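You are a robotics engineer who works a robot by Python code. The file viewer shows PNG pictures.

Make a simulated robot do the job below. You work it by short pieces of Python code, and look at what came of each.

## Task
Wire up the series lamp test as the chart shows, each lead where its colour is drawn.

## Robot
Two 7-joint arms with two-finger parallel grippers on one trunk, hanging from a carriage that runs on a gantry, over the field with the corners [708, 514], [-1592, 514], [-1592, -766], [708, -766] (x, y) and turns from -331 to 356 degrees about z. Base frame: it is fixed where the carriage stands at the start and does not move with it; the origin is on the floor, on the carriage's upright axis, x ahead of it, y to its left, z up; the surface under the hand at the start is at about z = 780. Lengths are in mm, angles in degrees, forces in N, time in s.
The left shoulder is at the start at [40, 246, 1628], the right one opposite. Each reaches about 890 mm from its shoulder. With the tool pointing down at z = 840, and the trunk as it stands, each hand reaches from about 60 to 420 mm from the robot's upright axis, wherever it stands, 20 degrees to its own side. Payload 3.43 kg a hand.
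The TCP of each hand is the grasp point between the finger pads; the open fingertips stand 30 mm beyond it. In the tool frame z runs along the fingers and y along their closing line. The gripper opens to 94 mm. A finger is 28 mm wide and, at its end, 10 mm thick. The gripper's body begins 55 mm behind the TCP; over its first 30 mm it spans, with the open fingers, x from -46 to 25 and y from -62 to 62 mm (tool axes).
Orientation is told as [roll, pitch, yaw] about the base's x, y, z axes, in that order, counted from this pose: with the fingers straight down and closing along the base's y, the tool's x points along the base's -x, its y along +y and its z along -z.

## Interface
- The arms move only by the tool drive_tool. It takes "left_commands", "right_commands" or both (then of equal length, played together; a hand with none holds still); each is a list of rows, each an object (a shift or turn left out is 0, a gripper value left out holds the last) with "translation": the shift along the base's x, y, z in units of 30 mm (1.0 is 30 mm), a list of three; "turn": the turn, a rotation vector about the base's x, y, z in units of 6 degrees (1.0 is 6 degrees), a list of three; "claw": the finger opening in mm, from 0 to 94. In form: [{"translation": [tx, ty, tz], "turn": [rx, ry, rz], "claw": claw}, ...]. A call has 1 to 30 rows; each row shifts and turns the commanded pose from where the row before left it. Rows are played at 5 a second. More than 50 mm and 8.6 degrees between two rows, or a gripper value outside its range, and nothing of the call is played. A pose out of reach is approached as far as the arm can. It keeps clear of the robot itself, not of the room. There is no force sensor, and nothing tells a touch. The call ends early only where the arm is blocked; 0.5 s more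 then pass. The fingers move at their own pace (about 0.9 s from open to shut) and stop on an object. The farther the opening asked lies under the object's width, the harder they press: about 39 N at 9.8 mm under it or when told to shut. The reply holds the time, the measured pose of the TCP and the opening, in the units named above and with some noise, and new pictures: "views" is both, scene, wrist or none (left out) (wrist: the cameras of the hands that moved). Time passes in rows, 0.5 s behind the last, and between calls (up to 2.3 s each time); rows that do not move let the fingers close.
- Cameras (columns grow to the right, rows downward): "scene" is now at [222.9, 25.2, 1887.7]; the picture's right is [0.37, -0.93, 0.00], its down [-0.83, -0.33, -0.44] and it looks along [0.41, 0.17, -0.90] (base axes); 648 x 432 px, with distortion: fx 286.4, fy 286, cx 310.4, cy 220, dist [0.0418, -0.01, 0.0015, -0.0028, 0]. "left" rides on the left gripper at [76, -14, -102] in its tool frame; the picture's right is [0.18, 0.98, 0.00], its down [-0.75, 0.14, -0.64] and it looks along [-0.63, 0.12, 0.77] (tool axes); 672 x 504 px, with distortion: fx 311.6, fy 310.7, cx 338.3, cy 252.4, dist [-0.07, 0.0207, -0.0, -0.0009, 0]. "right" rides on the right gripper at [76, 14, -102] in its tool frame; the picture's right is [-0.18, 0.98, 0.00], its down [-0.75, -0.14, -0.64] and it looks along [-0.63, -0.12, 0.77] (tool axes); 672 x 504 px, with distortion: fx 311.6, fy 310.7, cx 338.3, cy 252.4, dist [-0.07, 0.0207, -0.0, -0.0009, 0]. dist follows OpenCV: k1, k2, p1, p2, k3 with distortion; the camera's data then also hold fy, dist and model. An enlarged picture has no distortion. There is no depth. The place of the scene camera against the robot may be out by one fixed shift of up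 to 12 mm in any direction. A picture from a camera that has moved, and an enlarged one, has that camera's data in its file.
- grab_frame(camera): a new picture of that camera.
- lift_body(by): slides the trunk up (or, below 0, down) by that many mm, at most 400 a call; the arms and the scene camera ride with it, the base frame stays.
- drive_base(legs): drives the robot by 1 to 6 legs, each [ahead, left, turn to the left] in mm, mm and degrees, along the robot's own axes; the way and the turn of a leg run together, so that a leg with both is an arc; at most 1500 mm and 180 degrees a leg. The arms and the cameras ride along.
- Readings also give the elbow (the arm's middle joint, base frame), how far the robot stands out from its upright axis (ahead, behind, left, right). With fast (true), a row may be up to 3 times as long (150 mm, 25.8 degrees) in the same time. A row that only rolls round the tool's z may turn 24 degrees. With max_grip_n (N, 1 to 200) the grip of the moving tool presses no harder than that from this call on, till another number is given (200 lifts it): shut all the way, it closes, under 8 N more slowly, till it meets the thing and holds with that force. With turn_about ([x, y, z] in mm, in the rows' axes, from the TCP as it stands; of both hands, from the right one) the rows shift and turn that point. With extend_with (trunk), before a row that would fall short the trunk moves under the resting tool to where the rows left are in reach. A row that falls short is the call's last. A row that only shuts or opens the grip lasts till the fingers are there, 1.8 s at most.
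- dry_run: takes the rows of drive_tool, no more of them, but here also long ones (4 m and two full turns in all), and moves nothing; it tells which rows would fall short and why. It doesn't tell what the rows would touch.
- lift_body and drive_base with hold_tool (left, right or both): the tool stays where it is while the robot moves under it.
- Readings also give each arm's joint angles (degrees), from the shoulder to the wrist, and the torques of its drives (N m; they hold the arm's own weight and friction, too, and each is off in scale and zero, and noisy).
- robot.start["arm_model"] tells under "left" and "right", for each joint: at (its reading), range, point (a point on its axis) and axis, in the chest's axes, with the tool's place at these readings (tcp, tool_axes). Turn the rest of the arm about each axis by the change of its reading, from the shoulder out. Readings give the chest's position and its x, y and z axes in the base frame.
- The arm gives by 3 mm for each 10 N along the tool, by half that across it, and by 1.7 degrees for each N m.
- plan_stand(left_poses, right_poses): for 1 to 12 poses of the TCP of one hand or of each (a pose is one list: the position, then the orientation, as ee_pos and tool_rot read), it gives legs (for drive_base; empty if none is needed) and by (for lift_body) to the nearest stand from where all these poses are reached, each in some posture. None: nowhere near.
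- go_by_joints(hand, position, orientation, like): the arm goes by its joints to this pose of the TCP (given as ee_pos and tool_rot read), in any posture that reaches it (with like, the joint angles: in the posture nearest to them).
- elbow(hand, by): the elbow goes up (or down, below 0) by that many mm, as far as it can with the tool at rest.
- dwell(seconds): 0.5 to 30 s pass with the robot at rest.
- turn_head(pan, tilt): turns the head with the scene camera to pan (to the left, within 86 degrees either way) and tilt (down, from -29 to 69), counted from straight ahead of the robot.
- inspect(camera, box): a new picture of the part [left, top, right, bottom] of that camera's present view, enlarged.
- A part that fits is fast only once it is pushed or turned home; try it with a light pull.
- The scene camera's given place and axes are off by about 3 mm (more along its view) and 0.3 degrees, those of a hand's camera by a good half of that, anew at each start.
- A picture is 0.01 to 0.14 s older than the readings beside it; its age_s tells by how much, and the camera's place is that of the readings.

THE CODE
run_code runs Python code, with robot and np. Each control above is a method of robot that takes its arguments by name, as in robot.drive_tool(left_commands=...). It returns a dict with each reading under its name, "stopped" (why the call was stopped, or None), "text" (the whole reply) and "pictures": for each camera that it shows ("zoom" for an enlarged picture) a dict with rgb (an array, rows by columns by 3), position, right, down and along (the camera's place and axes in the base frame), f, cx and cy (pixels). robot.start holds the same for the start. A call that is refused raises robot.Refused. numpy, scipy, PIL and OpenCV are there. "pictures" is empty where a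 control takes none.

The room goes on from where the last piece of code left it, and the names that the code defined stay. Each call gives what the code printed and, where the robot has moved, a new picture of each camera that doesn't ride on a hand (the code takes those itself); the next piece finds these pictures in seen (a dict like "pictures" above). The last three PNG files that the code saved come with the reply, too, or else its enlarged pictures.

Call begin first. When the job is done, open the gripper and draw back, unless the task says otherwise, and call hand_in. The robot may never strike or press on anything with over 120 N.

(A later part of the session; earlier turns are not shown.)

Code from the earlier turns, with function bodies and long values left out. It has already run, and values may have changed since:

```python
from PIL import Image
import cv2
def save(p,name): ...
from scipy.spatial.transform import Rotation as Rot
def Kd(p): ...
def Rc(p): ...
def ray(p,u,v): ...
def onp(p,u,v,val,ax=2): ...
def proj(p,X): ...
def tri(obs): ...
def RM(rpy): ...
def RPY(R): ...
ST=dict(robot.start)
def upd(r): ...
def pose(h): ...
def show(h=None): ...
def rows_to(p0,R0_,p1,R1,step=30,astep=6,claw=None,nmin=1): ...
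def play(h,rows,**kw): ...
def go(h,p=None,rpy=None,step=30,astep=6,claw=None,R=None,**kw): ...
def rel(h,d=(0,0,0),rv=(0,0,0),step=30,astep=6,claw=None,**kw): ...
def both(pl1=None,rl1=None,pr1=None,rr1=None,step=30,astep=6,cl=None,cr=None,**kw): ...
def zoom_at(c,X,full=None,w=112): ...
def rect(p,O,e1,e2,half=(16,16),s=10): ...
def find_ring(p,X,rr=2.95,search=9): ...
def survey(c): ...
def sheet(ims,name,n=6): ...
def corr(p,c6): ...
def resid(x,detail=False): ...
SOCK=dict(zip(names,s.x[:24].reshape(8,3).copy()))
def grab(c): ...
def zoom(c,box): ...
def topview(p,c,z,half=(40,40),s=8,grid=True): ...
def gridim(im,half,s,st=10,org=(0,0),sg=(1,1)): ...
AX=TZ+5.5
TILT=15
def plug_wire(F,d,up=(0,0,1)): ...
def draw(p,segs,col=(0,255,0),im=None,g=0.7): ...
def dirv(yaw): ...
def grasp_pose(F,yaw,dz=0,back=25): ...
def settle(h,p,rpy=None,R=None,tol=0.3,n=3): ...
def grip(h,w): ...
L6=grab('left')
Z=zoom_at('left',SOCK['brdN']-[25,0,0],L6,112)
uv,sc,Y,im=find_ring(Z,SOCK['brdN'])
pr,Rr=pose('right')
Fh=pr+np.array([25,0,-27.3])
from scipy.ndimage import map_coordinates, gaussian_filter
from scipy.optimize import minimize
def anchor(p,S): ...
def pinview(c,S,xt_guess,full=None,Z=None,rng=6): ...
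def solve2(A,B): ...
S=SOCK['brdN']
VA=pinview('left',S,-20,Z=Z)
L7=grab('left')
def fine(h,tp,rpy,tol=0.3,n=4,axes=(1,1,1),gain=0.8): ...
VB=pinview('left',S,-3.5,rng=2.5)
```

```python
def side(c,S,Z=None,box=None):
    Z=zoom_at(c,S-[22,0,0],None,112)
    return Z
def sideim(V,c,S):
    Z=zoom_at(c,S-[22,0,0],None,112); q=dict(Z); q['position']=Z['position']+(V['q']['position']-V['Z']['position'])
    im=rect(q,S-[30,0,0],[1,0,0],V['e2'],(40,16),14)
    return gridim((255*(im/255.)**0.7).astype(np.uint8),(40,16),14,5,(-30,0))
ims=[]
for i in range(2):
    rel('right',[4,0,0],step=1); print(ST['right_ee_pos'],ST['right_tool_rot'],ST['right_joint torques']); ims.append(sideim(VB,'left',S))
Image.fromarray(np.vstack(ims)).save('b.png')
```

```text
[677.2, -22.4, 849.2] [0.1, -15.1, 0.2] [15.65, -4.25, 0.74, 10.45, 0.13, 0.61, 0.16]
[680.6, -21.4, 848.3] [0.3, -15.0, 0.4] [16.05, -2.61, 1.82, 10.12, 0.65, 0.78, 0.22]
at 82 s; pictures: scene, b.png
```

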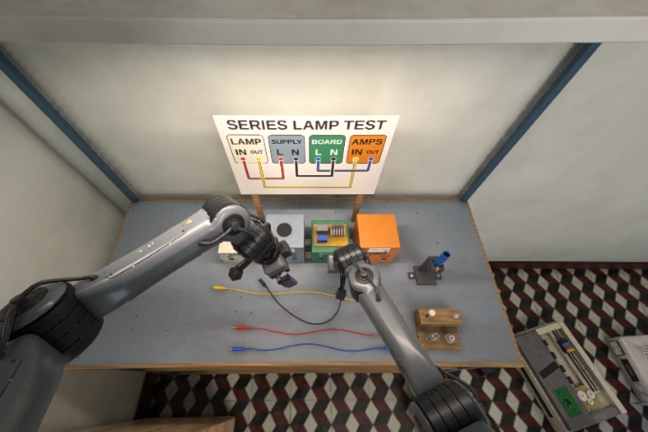

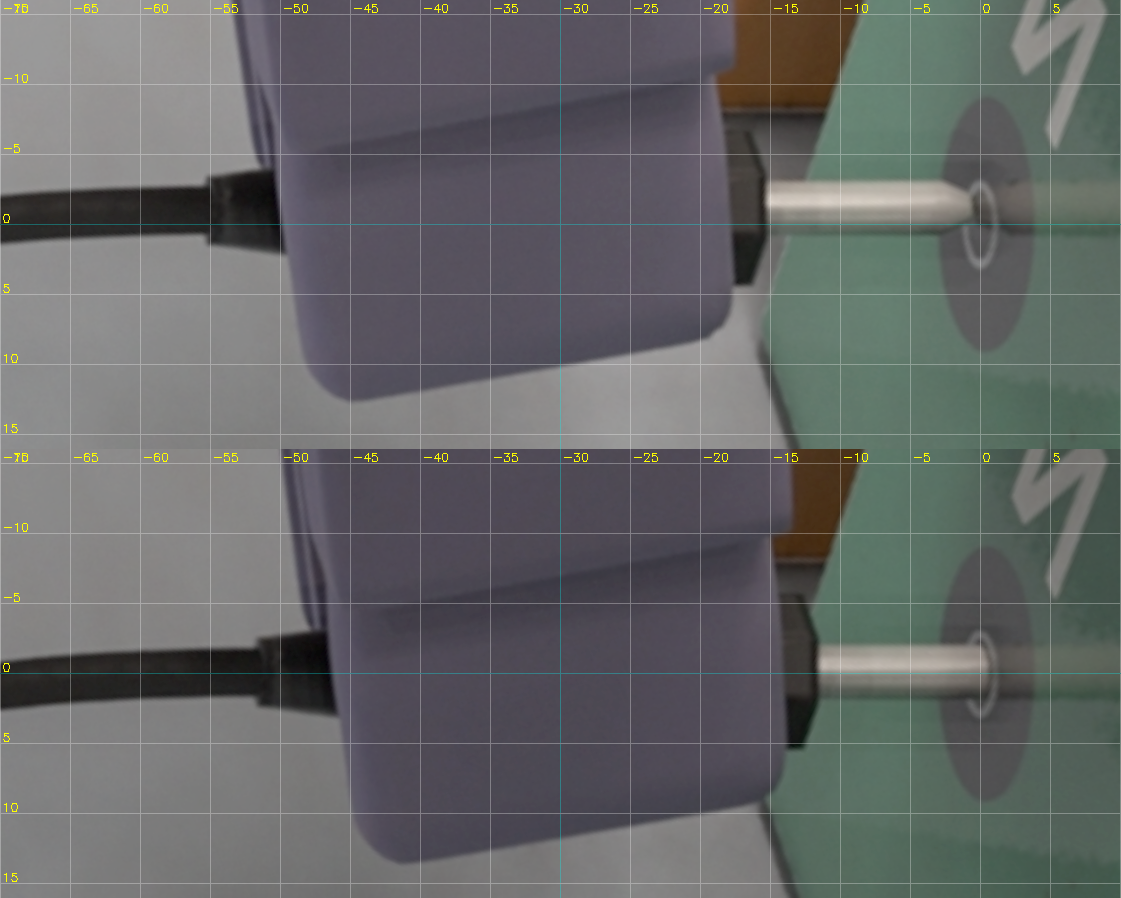

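```python
ims=[]
for d in (5,5,4):
    r=rel('right',[d,0,0],step=1.5); print(ST['right_ee_pos'],ST['right_tool_rot'],ST['right_joint torques'],ST['right_opening']); ims.append(sideim(VB,'left',S))
Image.fromarray(np.vstack(ims)).save('b.png')
```

```text
[685.1, -20.5, 848.5] [0.3, -15.0, 0.4] [16.69, -3.33, 1.25, 9.97, 0.49, 0.95, 0.26] 9.8
[687.0, -20.2, 849.1] [0.4, -15.0, 0.4] [17.74, -2.3, 2.05, 10.5, 0.9, 1.26, 0.27] 9.8
[689.5, -21.4, 849.0] [0.3, -14.9, 0.3] [18.43, -1.27, 2.04, 10.02, 0.97, 1.92, 0.2] 9.8
at 85 s; pictures: scene, b.png
```

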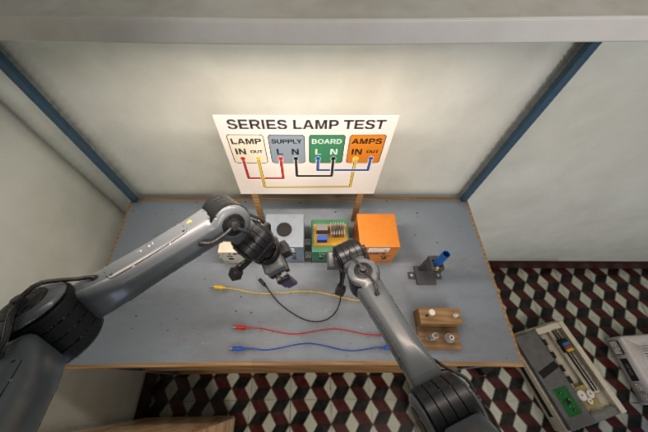

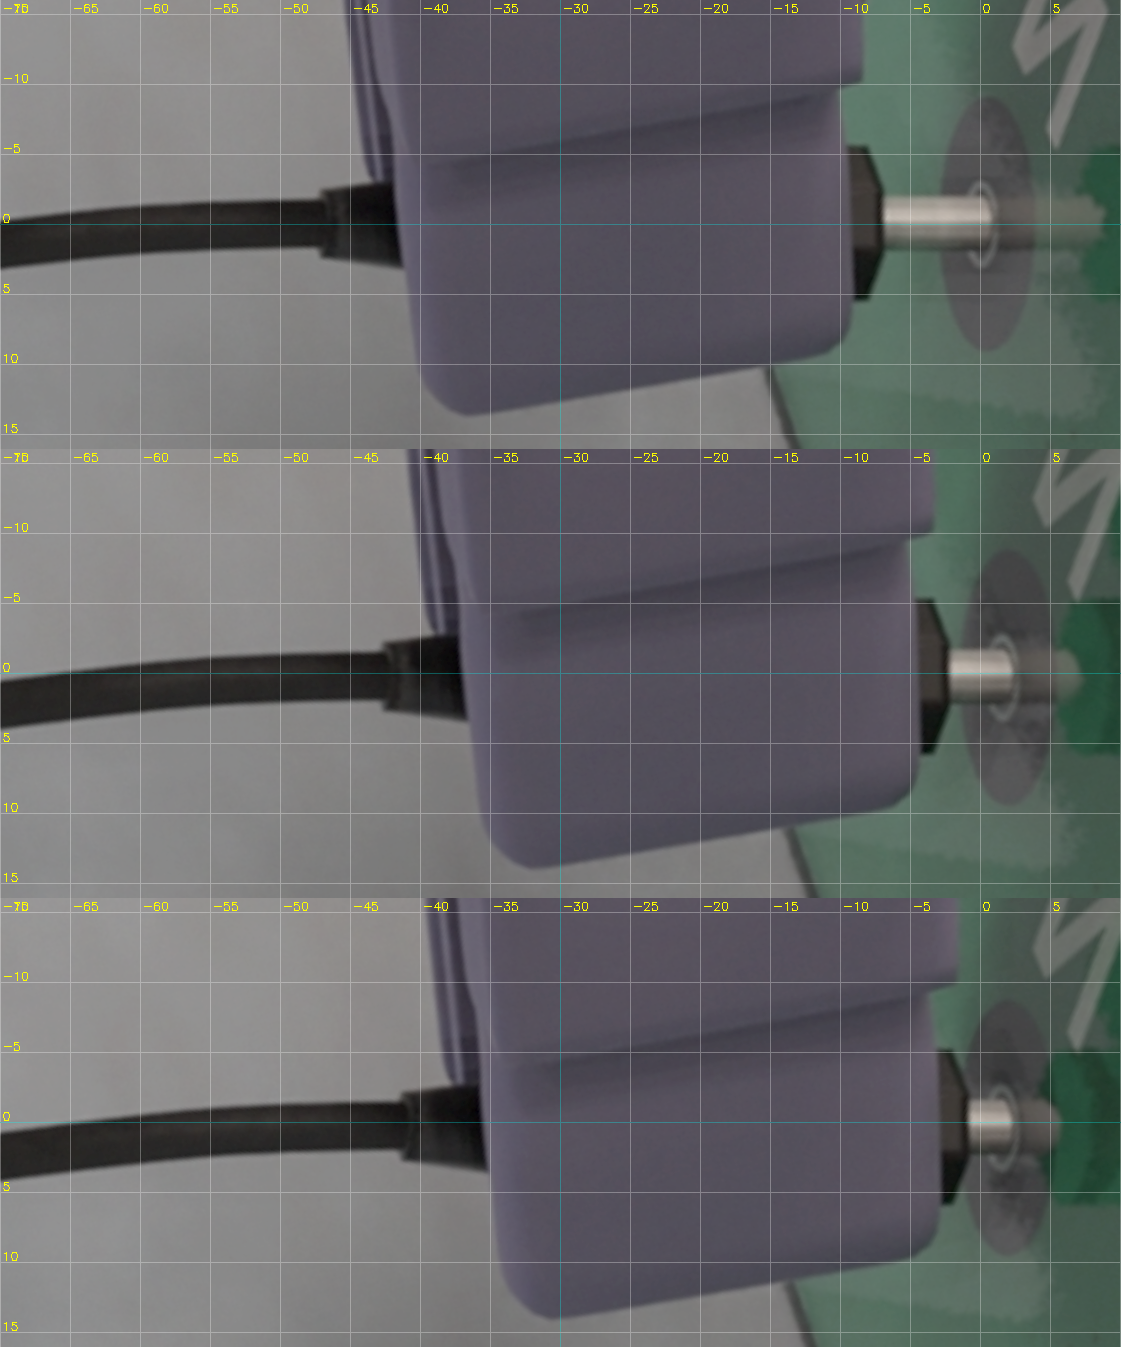

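```python
ims=[]
for d in (3,3):
    r=rel('right',[d,0,0],step=1.5); print(ST['right_ee_pos'],ST['right_tool_rot'],ST['right_joint torques'],ST['right_opening'],ST['chest position'],ST['left_ee_pos']); ims.append(sideim(VB,'left',S))
Image.fromarray(np.vstack(ims)).save('b.png')
```

```text
[694.3, -21.1, 848.5] [0.3, -14.9, 0.3] [18.79, -1.76, 1.8, 10.35, 1.01, 1.78, 0.22] 9.8 [124.6, 71.9, 1448.0] [633.2, 149.1, 988.1]
[694.8, -21.0, 848.6] [0.3, -14.6, 0.5] [20.39, -0.85, 1.93, 11.44, 1.23, 2.58, 0.16] 9.8 [123.0, 73.4, 1448.0] [632.3, 149.8, 988.2]
at 86 s; pictures: scene, b.png
```

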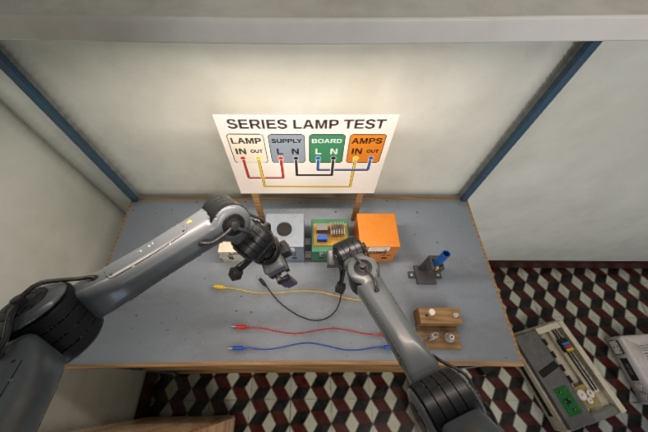

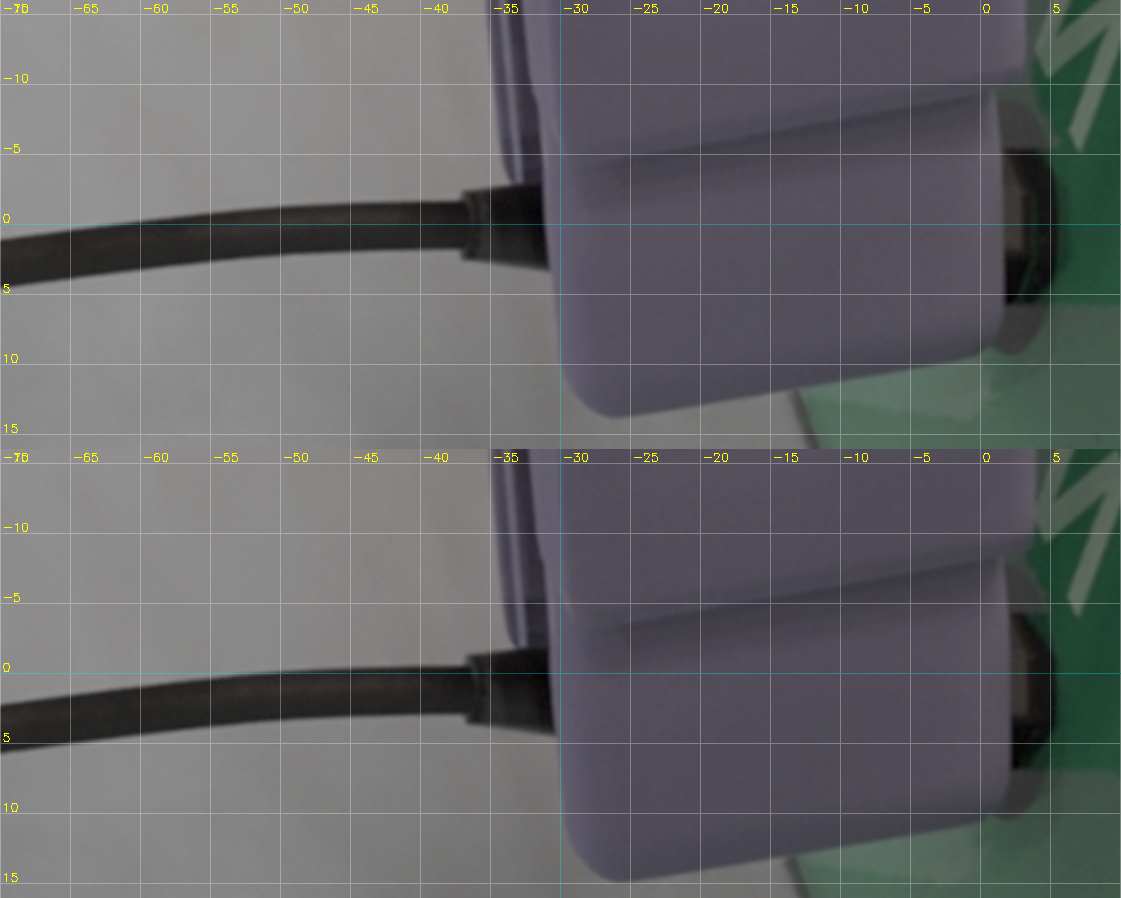

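```python
def pr_(h): print(ST[h+'_ee_pos'],ST[h+'_tool_rot'],ST[h+'_joint torques'],ST[h+'_opening'],ST['chest position'])
rel('right',[2,0,0],step=1); pr_('right')
for d in (-4,-3,-2,-1.5,-1.5):
    rel('right',[d,0,0],step=1.5); pr_('right')
    if ST['right_joint torques'][5]<0.35 or ST['right_ee_pos'][0]<693: break
Image.fromarray(sideim(VB,'left',S)).save('b.png')
```

```text
[695.1, -20.3, 848.2] [0.2, -14.5, 0.4] [21.28, -1.47, 2.65, 10.83, 1.36, 3.21, 0.16] 9.8 [122.7, 73.2, 1448.0]
[695.0, -20.3, 848.1] [0.2, -14.6, 0.4] [19.73, -1.71, 1.33, 11.57, 0.99, 2.32, 0.22] 9.8 [123.8, 72.3, 1446.9]
[694.9, -20.3, 848.0] [0.3, -14.8, 0.3] [17.49, -2.59, 1.2, 11.1, 0.56, 1.35, 0.19] 9.8 [123.8, 72.8, 1447.4]
[694.7, -20.4, 847.9] [0.3, -15.0, 0.4] [15.48, -2.31, 0.65, 10.7, 0.58, 0.61, 0.27] 9.8 [124.1, 72.9, 1447.4]
[694.7, -20.4, 847.8] [0.4, -15.0, 0.4] [15.27, -2.26, 0.68, 10.19, 0.49, 0.37, 0.26] 9.8 [126.0, 73.2, 1448.1]
[693.4, -20.1, 848.6] [0.6, -15.3, 0.3] [14.18, -2.82, 1.12, 10.24, 0.33, -0.36, 0.23] 9.8 [126.4, 73.4, 1448.1]
at 90 s; pictures: scene, b.png
```

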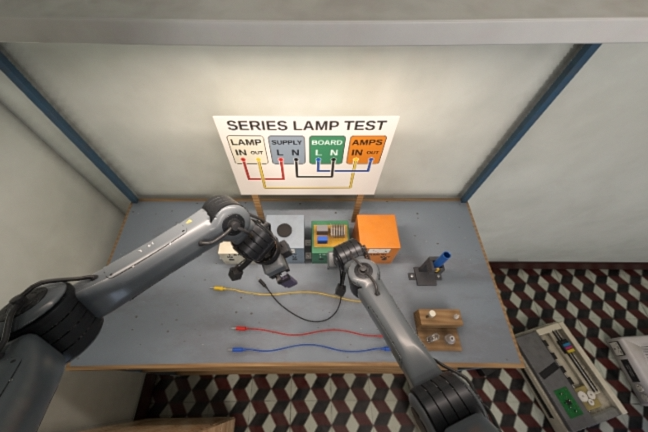

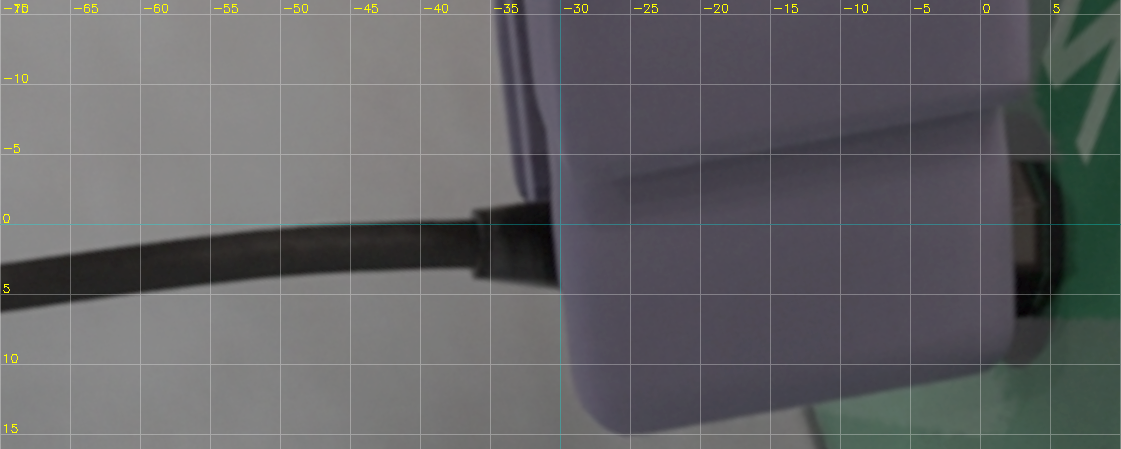

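```python
rel('right',[10,0,0],step=2); pr_('right')
rel('right',[-7,0,0],step=2); pr_('right')
grip('right',28); pr_('right')
rel('right',[-8,0,30],step=10); rel('right',[-40,0,50],step=25); pr_('right')
Image.fromarray(sideim(VB,'left',S)).save('b.png')
save(zoom('scene',[200,220,420,366]),'a.png')
```

```text
[693.9, -20.0, 849.0] [0.1, -14.5, 0.4] [20.29, -1.19, 2.19, 10.69, 1.34, 2.56, 0.2] 9.8 [124.2, 72.2, 1447.3]
[693.6, -20.0, 848.8] [0.2, -15.1, 0.3] [16.07, -1.95, 1.35, 10.26, 0.58, 0.64, 0.21] 9.8 [124.7, 72.1, 1448.2]
[693.7, -22.2, 849.2] [-0.2, -15.0, 0.4] [15.66, -4.0, 0.65, 10.2, 0.29, 0.58, 0.2] 28.0 [124.5, 71.8, 1448.3]
[645.9, -20.5, 930.4] [-0.2, -15.1, 0.4] [13.53, -4.19, 0.64, 10.34, 0.14, 0.58, 0.16] 28.0 [124.6, 71.9, 1448.3]
at 96 s; pictures: scene, b.png, a.png
```

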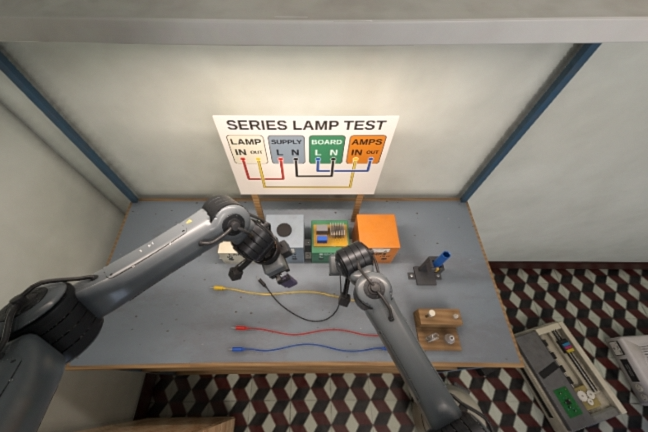

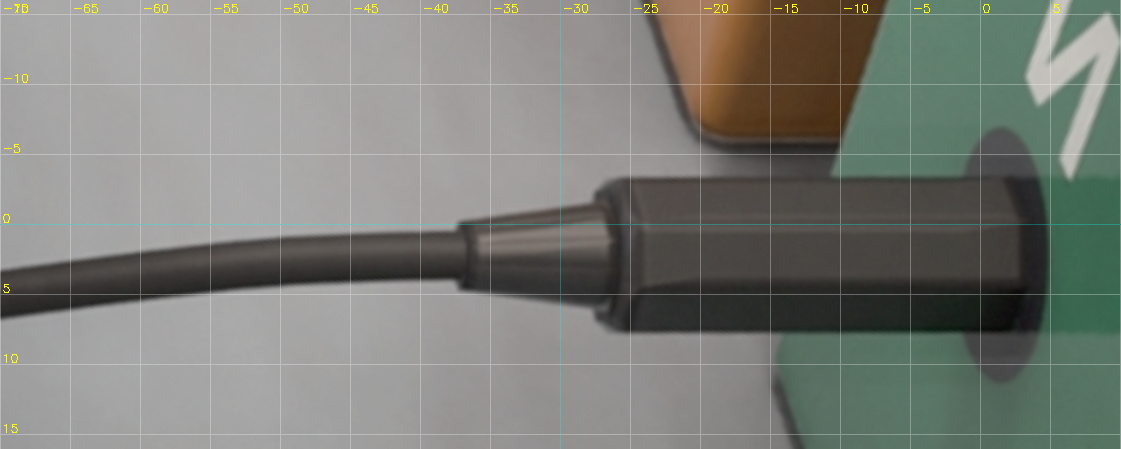

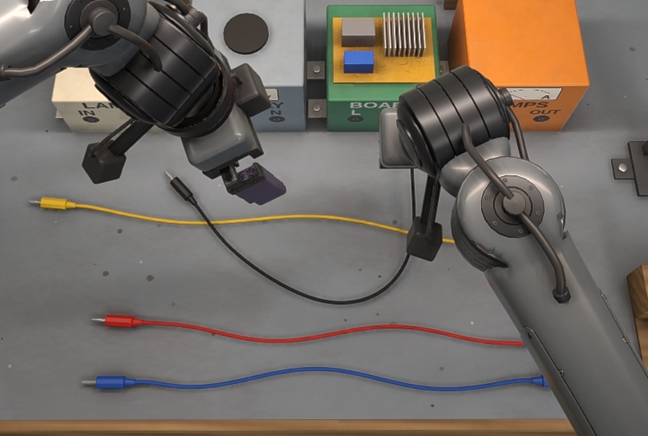

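```python
go('right',[600,-120,940],[0,-15,0],claw=94)
go('left',[600,200,960],[0,-15,0])
go('left',[635,222,875],[0,-15,40],claw=28,step=20); show()
def plugtop(c,ctr,full=None,half=(45,45),s=9,name='b.png'):
    full=full or grab(c)
    Z=zoom_at(c,[ctr[0],ctr[1],AX],full,150)
    im=rect(Z,[ctr[0],ctr[1],AX],[0,-1,0],[-1,0,0],half,s)
    im=gridim((255*(im/255.)**0.7).astype(np.uint8),half,s,10,(ctr[1],ctr[0]),(-1,-1))
    Image.fromarray(im).save(name); return Z
L8=grab('left'); save(L8,'a.png')
Z=zoom_at('left',[650,232,AX],L8,150); Image.fromarray(draw(Z,[])).save('b.png')
```

```text
left [634.8, 223.8, 874.6] [0.2, -15.1, 39.7] open 28.3 q [39.5, 18.7, -62.0, 64.8, -59.6, -57.4, 147.1] elbow [383.5, 401.4, 1204.8]
right [599.8, -122.2, 938.9] [0.1, -14.8, -0.1] open 93.5 q [-0.1, 3.3, -9.0, 97.7, -7.0, -82.2, 16.5] elbow [192.4, -189.9, 1109.4]
at 102 s; pictures: scene, a.png, b.png
```

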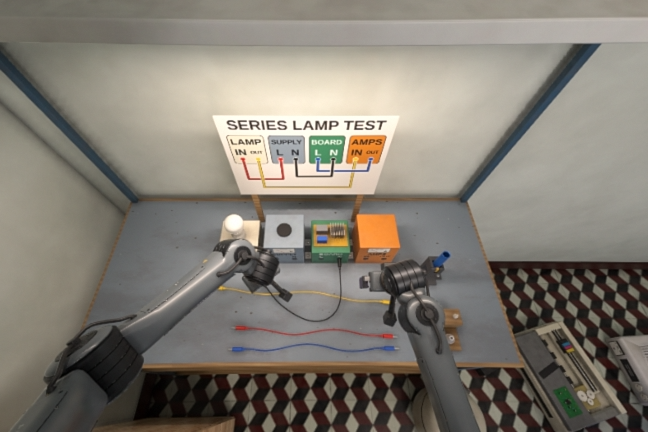

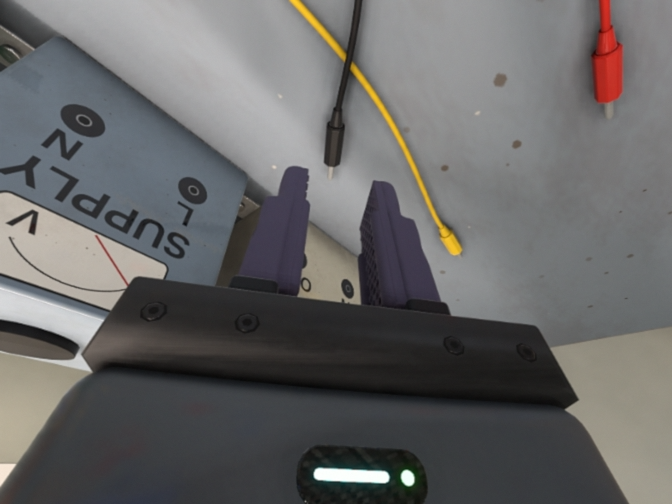

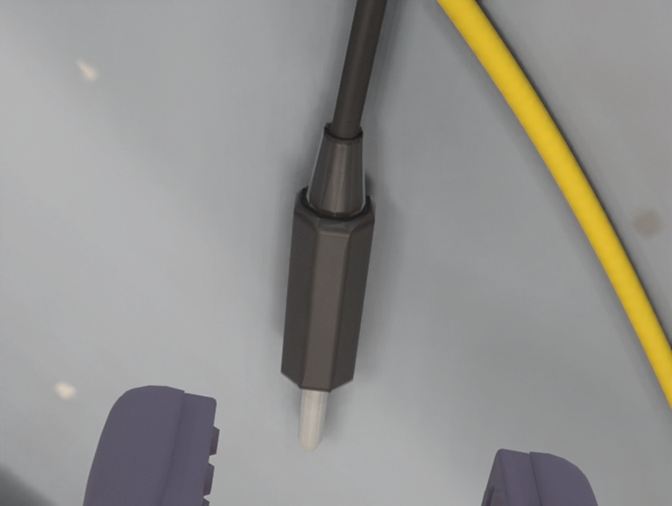

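```python
TZ=778.7; AX=TZ+5.5
def grasp_pose(F,yaw,dz=0,back=25.5):
    p=np.array([F[0],F[1],812.8+dz])-back*dirv(yaw); return p,[0,-TILT,yaw]
def plug_from(Z,f,b):
    F=onp(Z,*f,TZ+11); B=onp(Z,*b,TZ+11); yaw=float(np.degrees(np.arctan2(*(F-B)[[1,0]])))
    print('F',F,'len',np.linalg.norm(F-B),'yaw',yaw); F[2]=AX; return F,yaw
F,yaw=plug_from(Z,(315,390),(334,233))
upd(robot.elbow(hand='left',by=-80)); show('left')
def pregrasp(h,F,yaw,dz=18):
    p,rpy=grasp_pose(F,yaw,dz); go(h,p,rpy,step=12,claw=26); show(h); print(p,rpy)
    full=grab(h); save(full,'a.png')
    Z=zoom_at(h,F-12*dirv(yaw),full,150)
    Image.fromarray(draw(Z,plug_wire(F,dirv(yaw)))).save('b.png'); return Z
Z=pregrasp('left',F,yaw)
```

```text
F [663.99 244.03 789.7 ] len 26.78437922311566 yaw 43.74437236779587
left [635.4, 223.1, 874.7] [-0.3, -15.0, 40.1] open 28.3 q [15.0, 7.9, -31.0, 74.5, -1.9, -78.1, 71.5] elbow [277.2, 350.9, 1128.5]
left [645.6, 227.8, 831.5] [0.3, -15.3, 43.5] open 26.5 q [18.7, 5.4, -32.5, 61.5, 0.8, -70.7, 73.2] elbow [298.1, 334.5, 1138.4]
[645.57 226.4  830.8 ] [0, -15, 43.74437236779587]
at 105 s; pictures: scene, a.png, b.png
```

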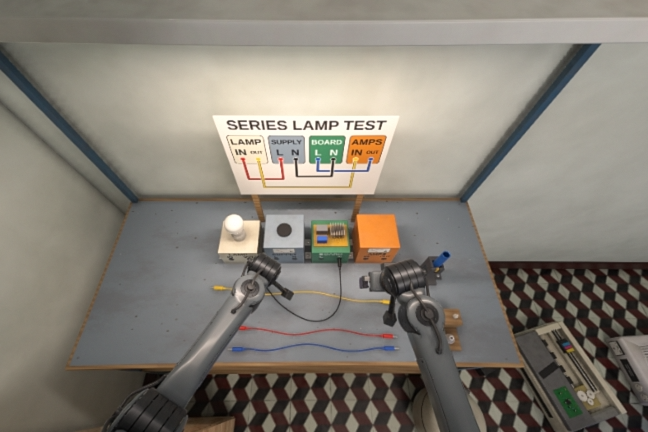

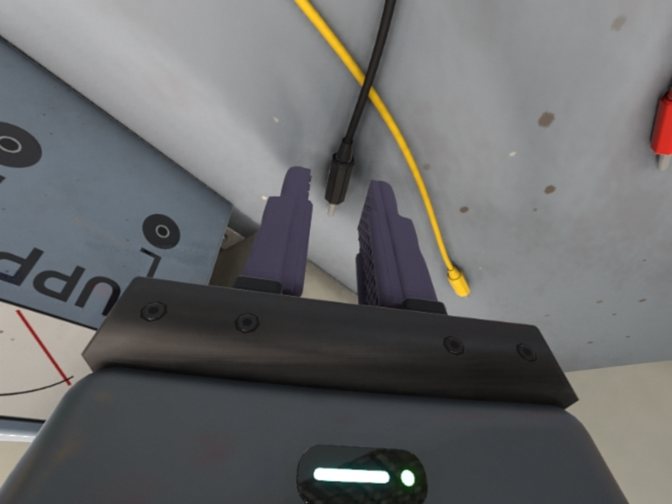

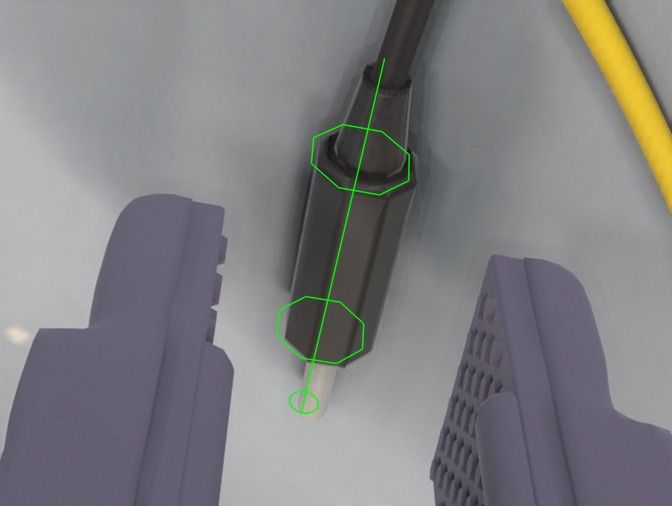

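```python
F,yaw=plug_from(Z,(323,367),(367,198))
def pick(h,F,yaw):
    p,rpy=grasp_pose(F,yaw,0); go(h,p,rpy,step=5); pr_(h); print(p)
    e=p-pose(h)[0]
    if e[2]<-0.8: rel(h,[0,0,max(e[2],-1.5)]); pr_(h)
    grip(h,0); pr_(h)
    rel(h,[0,0,40],step=10); pr_(h)
    Zb=zoom(h,[265,120,415,232]); Image.fromarray(draw(Zb,[])).save('b.png')
pick('left',F,yaw)
```

```text
F [664.21 245.36 789.7 ] len 27.28821000654152 yaw 43.163250676869744
[645.2, 226.2, 813.9] [-0.1, -14.9, 43.4] [14.59, -1.56, 2.93, 7.99, 0.29, 0.4, -0.19] 26.5 [125.3, 73.5, 1449.0]
[645.61 227.91 812.8 ]
[645.1, 226.4, 813.4] [-0.1, -14.9, 43.4] [14.93, -1.8, 2.92, 7.46, 0.25, 0.47, -0.27] 26.4 [125.3, 73.5, 1449.1]
[645.2, 225.1, 812.7] [-0.1, -14.6, 43.2] [13.53, -0.77, 2.59, 7.21, 0.23, 0.19, -0.25] 9.8 [125.4, 73.4, 1449.0]
[646.7, 224.5, 851.8] [0.0, -14.6, 43.2] [14.84, -1.97, 2.81, 8.32, 0.16, 0.3, -0.32] 9.7 [125.4, 73.5, 1449.0]
at 110 s; pictures: scene, b.png
```

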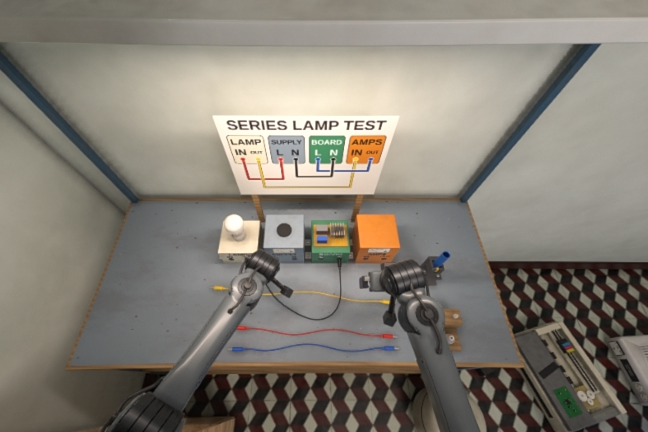

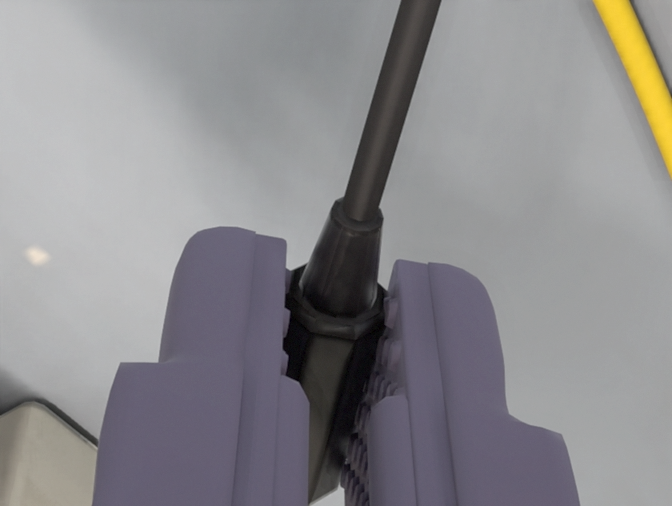

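```python
OTH={'left':'right','right':'left'}
def stage(h,S):
    go(h,[635,S[1],865],[0,-15,0],step=15,astep=5)
    go(h,[S[0]-60,S[1],S[2]+27.3],[0,-15,0],step=8); show(h)
def obs_hi(o,S):
    sg=1 if o=='left' else -1
    go(o,[632,S[1]+sg*172,985],[0,-18,-sg*66]); upd(robot.dwell(seconds=0.5))
def obs_lo(o,S):
    sg=1 if o=='left' else -1
    go(o,[628,S[1]+sg*145,875],[0,-45,-sg*65],step=20); upd(robot.dwell(seconds=0.5))
def measure(h,S):
    o=OTH[h]
    obs_hi(o,S); f1=grab(o); VB=pinview(o,S,-19,f1); show()
    obs_lo(o,S); f2=grab(o); VA=pinview(o,S,-19,f2); show()
    Image.fromarray(np.hstack([f1['rgb'],f2['rgb']])).save('a.png')
    Image.fromarray(np.vstack([VA['im'],VB['im']])).save('b.png')
    d,sl,X,res=solve2(VA,VB); print('offset y,z',d,'slopes',sl,'tip x',X[0]+2-S[0],res)
    return VA,VB,d,sl,X[0]+2-S[0]
S=SOCK['supN']
stage('left',S)
VA,VB,d,sl,xt=measure('left',S)
```

```text
left [659.2, 127.4, 849.3] [0.2, -15.1, -0.3] open 9.7 q [23.7, 2.2, -37.7, 58.6, -15.9, -63.3, 51.3] elbow [324.3, 313.4, 1147.4]
view right ring 0.85 shift [ 0.  -1.   0.7] e2 [ 0.   -0.67 -0.74]: tip x -20.3 off 0.93 slope -0.0 deg
left [658.9, 126.9, 849.1] [0.2, -15.1, -0.3] open 9.7 q [23.7, 2.2, -37.8, 58.6, -15.8, -63.4, 51.3] elbow [323.4, 313.3, 1148.0]
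right [630.8, -47.3, 985.8] [0.3, -18.0, 65.9] open 93.5 q [48.3, 31.7, -63.7, 84.0, -68.7, -25.7, 57.9] elbow [402.8, -325.9, 1260.3]
view right ring 0.87 shift [ 0.  -0.7  0.7] e2 [ 0.   -0.28 -0.96]: tip x -19.8 off 0.33 slope -0.5 deg
left [660.1, 128.3, 848.7] [0.2, -15.1, -0.3] open 9.7 q [23.7, 2.2, -37.8, 58.6, -15.8, -63.4, 51.3] elbow [323.4, 313.3, 1148.0]
right [630.0, -17.2, 873.6] [-0.3, -44.9, 65.1] open 93.5 q [30.7, 30.9, -62.5, 70.9, -31.5, -3.0, 29.9] elbow [334.1, -324.5, 1193.4]
offset y,z [-1.47  0.08] slopes [-0.87  0.79] tip x -20.592823855533993 [0.05 0.05]
at 121 s; pictures: scene, a.png, b.png
```

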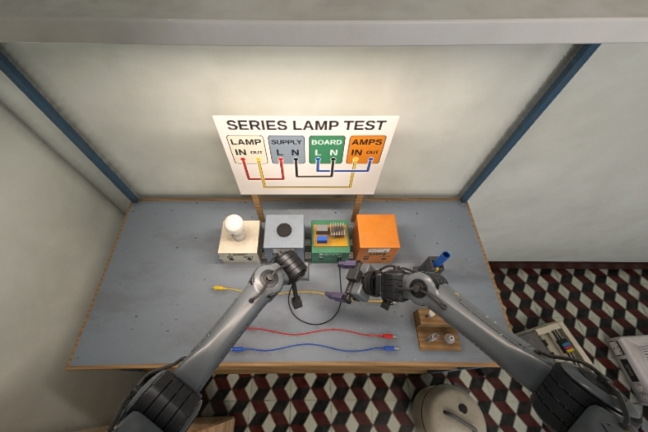

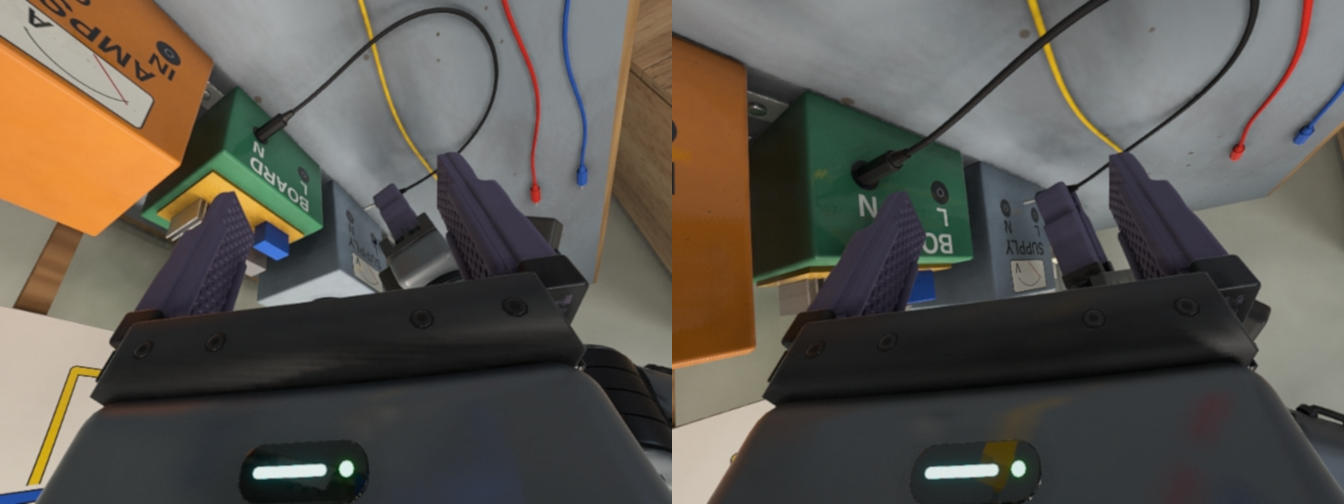

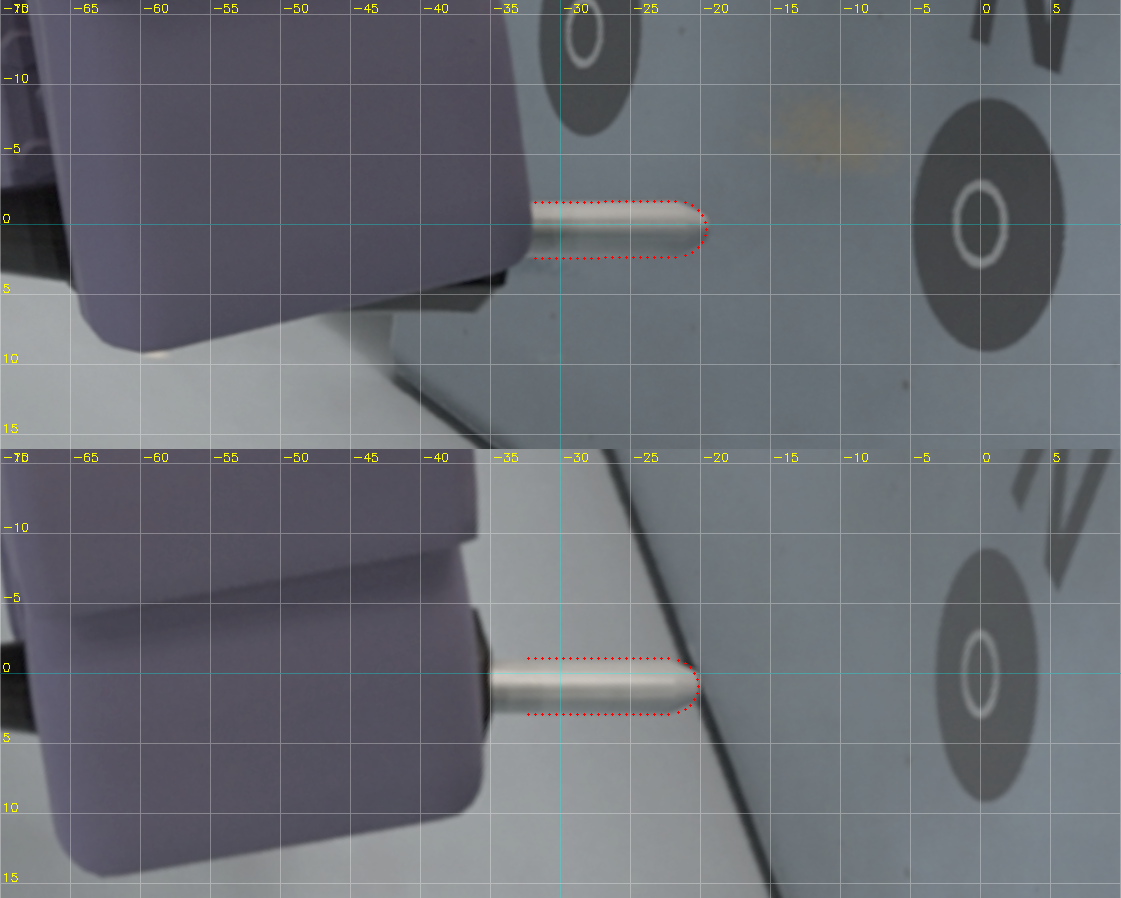

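```python
def near(h,S,d,xt,gap=4.5):
    o=OTH[h]
    rel(h,[-xt-gap,-d[0],-d[1]],step=3); upd(robot.dwell(seconds=0.5)); pr_(h)
    VA=pinview(o,S,-gap-1,rng=3)
    obs_hi(o,S); VB=pinview(o,S,-gap-1,rng=3)
    Image.fromarray(np.vstack([VA['im'],VB['im']])).save('b.png')
    d,sl,X,res=solve2(VA,VB); print('offset y,z',d,'slopes',sl,'tip x',X[0]+2-S[0],res)
    return VA,VB,d,sl,X[0]+2-S[0]
VA,VB,d,sl,xt=near('left',S,d,xt)
```

```text
[674.9, 127.1, 847.9] [0.2, -15.1, -0.3] [16.8, -3.34, 3.01, 8.45, 0.21, 0.37, -0.28] 9.7 [125.3, 73.5, 1449.0]
view right ring 0.84 shift [ 0.  -0.7  0.7] e2 [ 0.   -0.28 -0.96]: tip x -4.4 off 0.64 slope 0.0 deg
view right ring 0.79 shift [ 0.  -2.8  3.2] e2 [ 0.   -0.67 -0.74]: tip x -4.2 off 0.43 slope 0.0 deg
offset y,z [ 0.14 -0.71] slopes [ 0. -0.] tip x -4.048336392081183 [0.06 0.06]
at 125 s; pictures: scene, b.png
```

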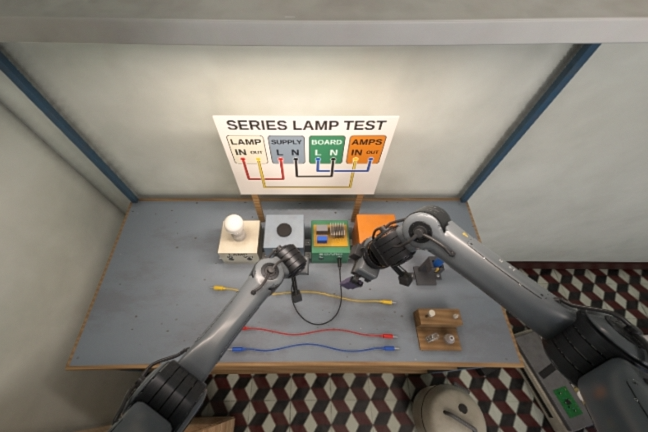

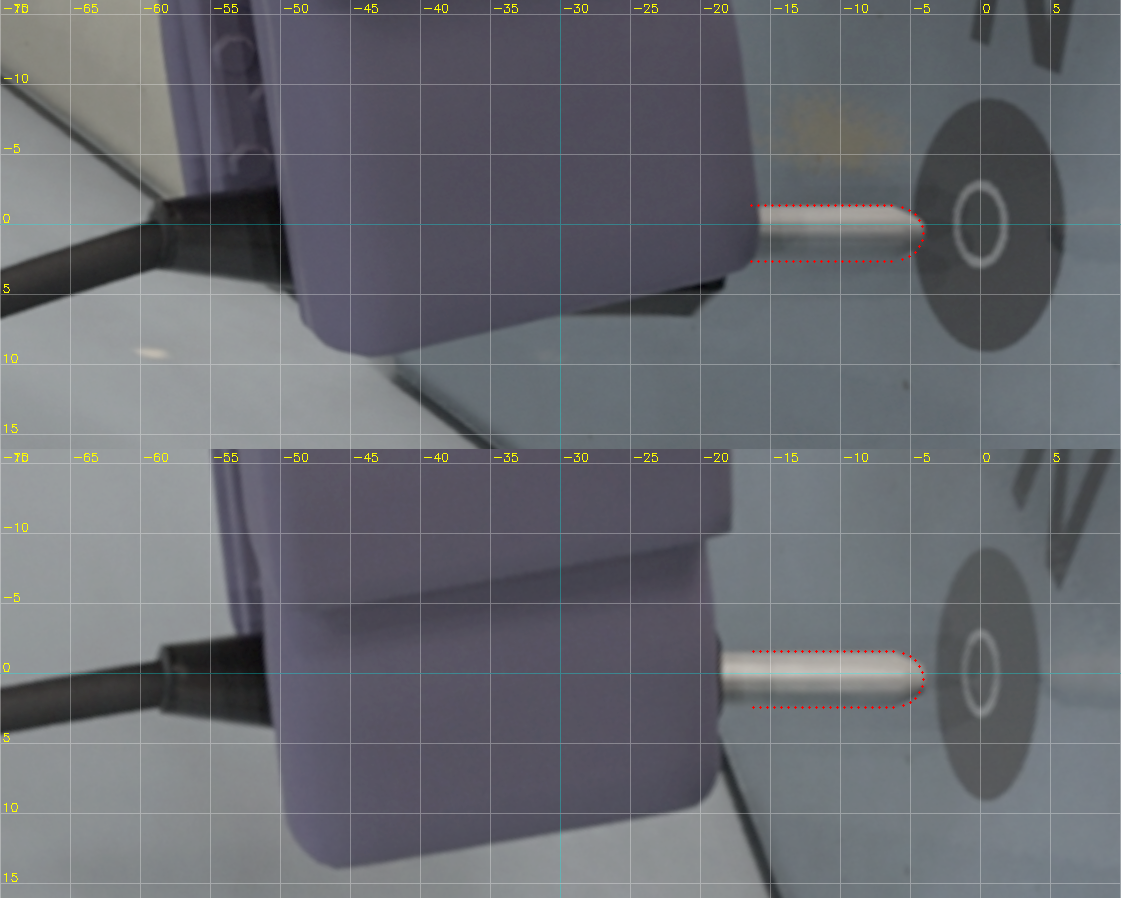

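```python
def t6(h): return ST[h+'_joint torques'][5]
def enter(h,S,d,xt,V):
    o=OTH[h]; global T0,X0
    T0=t6(h); X0=pose(h)[0][0]-xt      # reading at which the tip is at the face
    ims=[]
    rel(h,[-xt-1,-d[0],-d[1]],step=1); pr_(h)
    for k in (5,5):
        rel(h,[k,0,0],step=1.2); pr_(h); ims.append(sideim(V,o,S))
        print('   depth %.1f  dT %.2f'%(pose(h)[0][0]-X0,t6(h)-T0))
        if abs(t6(h)-T0)>1.0: break
    Image.fromarray(np.vstack(ims)).save('b.png')
enter('left',S,d,xt,VB)
```

```text
[678.5, 128.9, 848.7] [0.2, -15.1, -0.3] [17.33, -4.2, 2.88, 8.04, 0.15, 0.44, -0.28] 9.7 [125.3, 73.5, 1448.8]
[682.8, 127.7, 849.5] [0.2, -15.0, -0.3] [18.34, -4.58, 3.13, 9.15, 0.33, 0.65, -0.27] 9.7 [125.2, 73.5, 1448.8]
   depth 3.3  dT 0.27
[687.7, 126.7, 848.6] [0.2, -15.0, -0.3] [19.24, -4.08, 2.97, 8.92, 0.51, 0.92, -0.32] 9.7 [125.0, 73.6, 1448.8]
   depth 8.2  dT 0.54
at 129 s; pictures: scene, b.png
```

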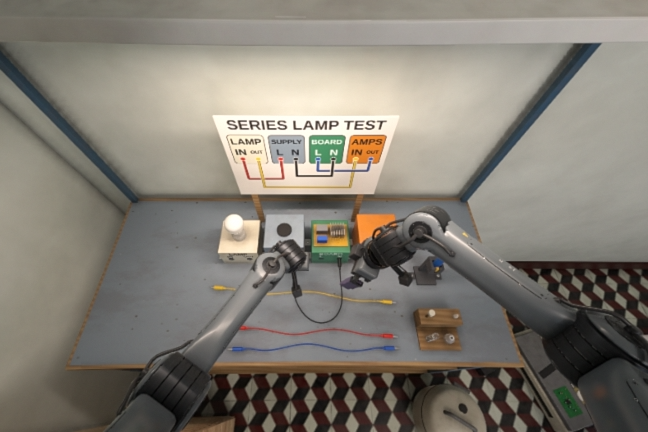

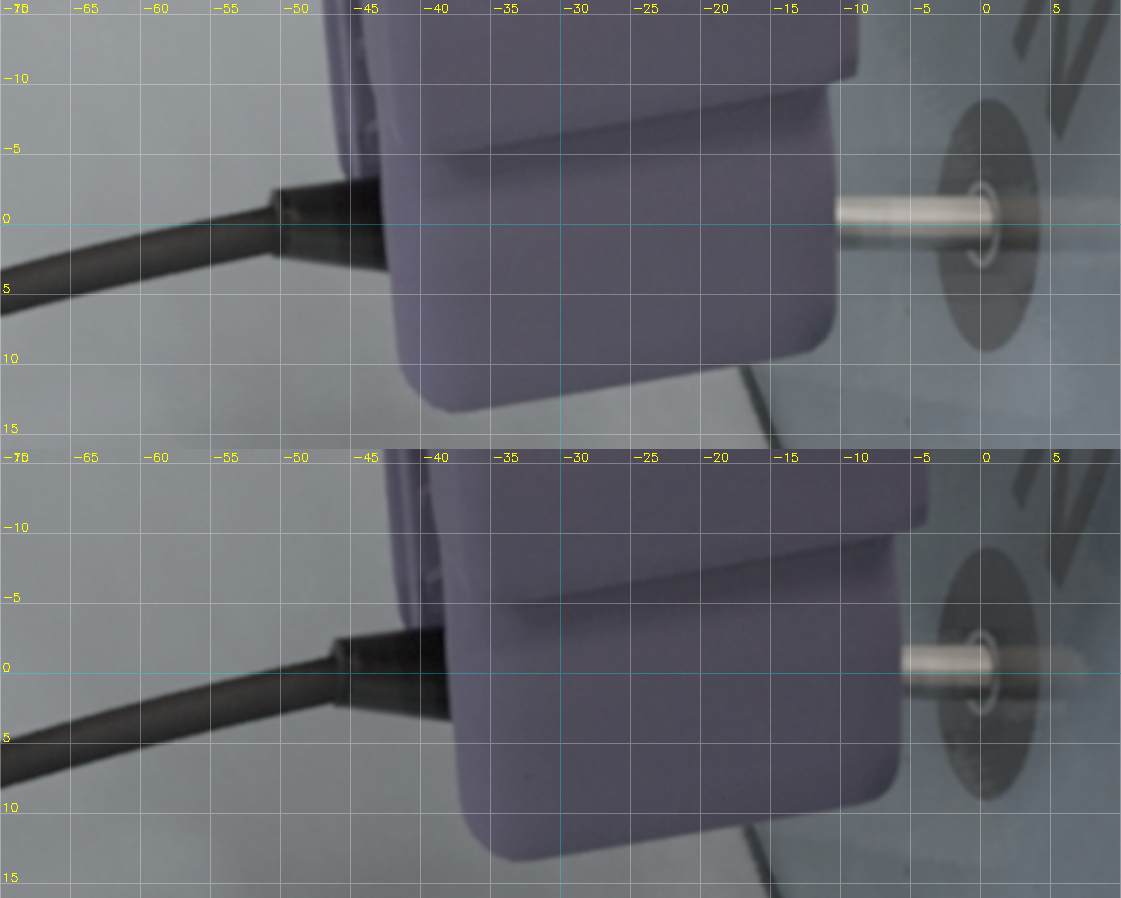

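```python
def home(h,S,V):
    o=OTH[h]; ims=[]
    def tw(): 
        t=ST[h+'_joint torques']; return t[5]-T0
    for k in (7,3,3,2):
        rel(h,[k,0,0],step=1.5); pr_(h); print('   depth %.1f  dT %.2f'%(pose(h)[0][0]-X0,tw()))
        if tw()>2.6: break
    ims.append(sideim(V,o,S))
    tot=0
    for k in (-4,-2.5,-1.5,-1.5,-1,-1):
        rel(h,[k,0,0],step=1.5); tot-=k; print('   back: depth %.1f  dT %.2f'%(pose(h)[0][0]-X0,tw()))
        if tw()<-0.3: break
    ims.append(sideim(V,o,S))
    rel(h,[tot-1,0,0],step=2); print('   again: depth %.1f  dT %.2f'%(pose(h)[0][0]-X0,tw()))
    rel(h,[-6.5,0,0],step=2); print('   rest: depth %.1f  dT %.2f'%(pose(h)[0][0]-X0,tw())); pr_(h)
    ims.append(sideim(V,o,S))
    Image.fromarray(np.vstack(ims)).save('b.png')
home('left',S,VB)
```

```text
[692.3, 127.1, 848.9] [0.1, -14.6, -0.2] [20.87, -3.7, 3.87, 9.03, 1.08, 1.66, -0.31] 9.7 [124.8, 72.7, 1447.6]
   depth 12.8  dT 1.28
[694.6, 127.1, 848.9] [0.1, -14.6, -0.3] [20.95, -3.11, 3.4, 8.78, 1.14, 1.58, -0.28] 9.7 [125.0, 72.6, 1447.5]
   depth 15.1  dT 1.20
[695.4, 127.6, 847.9] [0.1, -14.5, -0.3] [22.19, -2.33, 4.32, 9.53, 1.5, 2.14, -0.33] 9.7 [124.3, 72.6, 1447.6]
   depth 15.9  dT 1.76
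[695.5, 127.6, 847.9] [0.3, -14.4, -0.3] [23.31, -2.19, 4.54, 9.27, 1.72, 2.29, -0.32] 9.7 [123.1, 73.8, 1447.5]
   depth 16.0  dT 1.91
   back: depth 15.9  dT 1.34
   back: depth 15.8  dT 0.70
   back: depth 15.7  dT 0.19
   back: depth 15.7  dT -0.12
   back: depth 15.6  dT -0.43
   again: depth 15.8  dT 1.92
   rest: depth 15.6  dT 0.46
[695.1, 127.6, 847.5] [0.0, -15.1, -0.3] [19.38, -3.26, 3.07, 8.8, 0.6, 0.84, -0.2] 9.7 [125.5, 72.7, 1448.4]
at 137 s; pictures: scene, b.png
```

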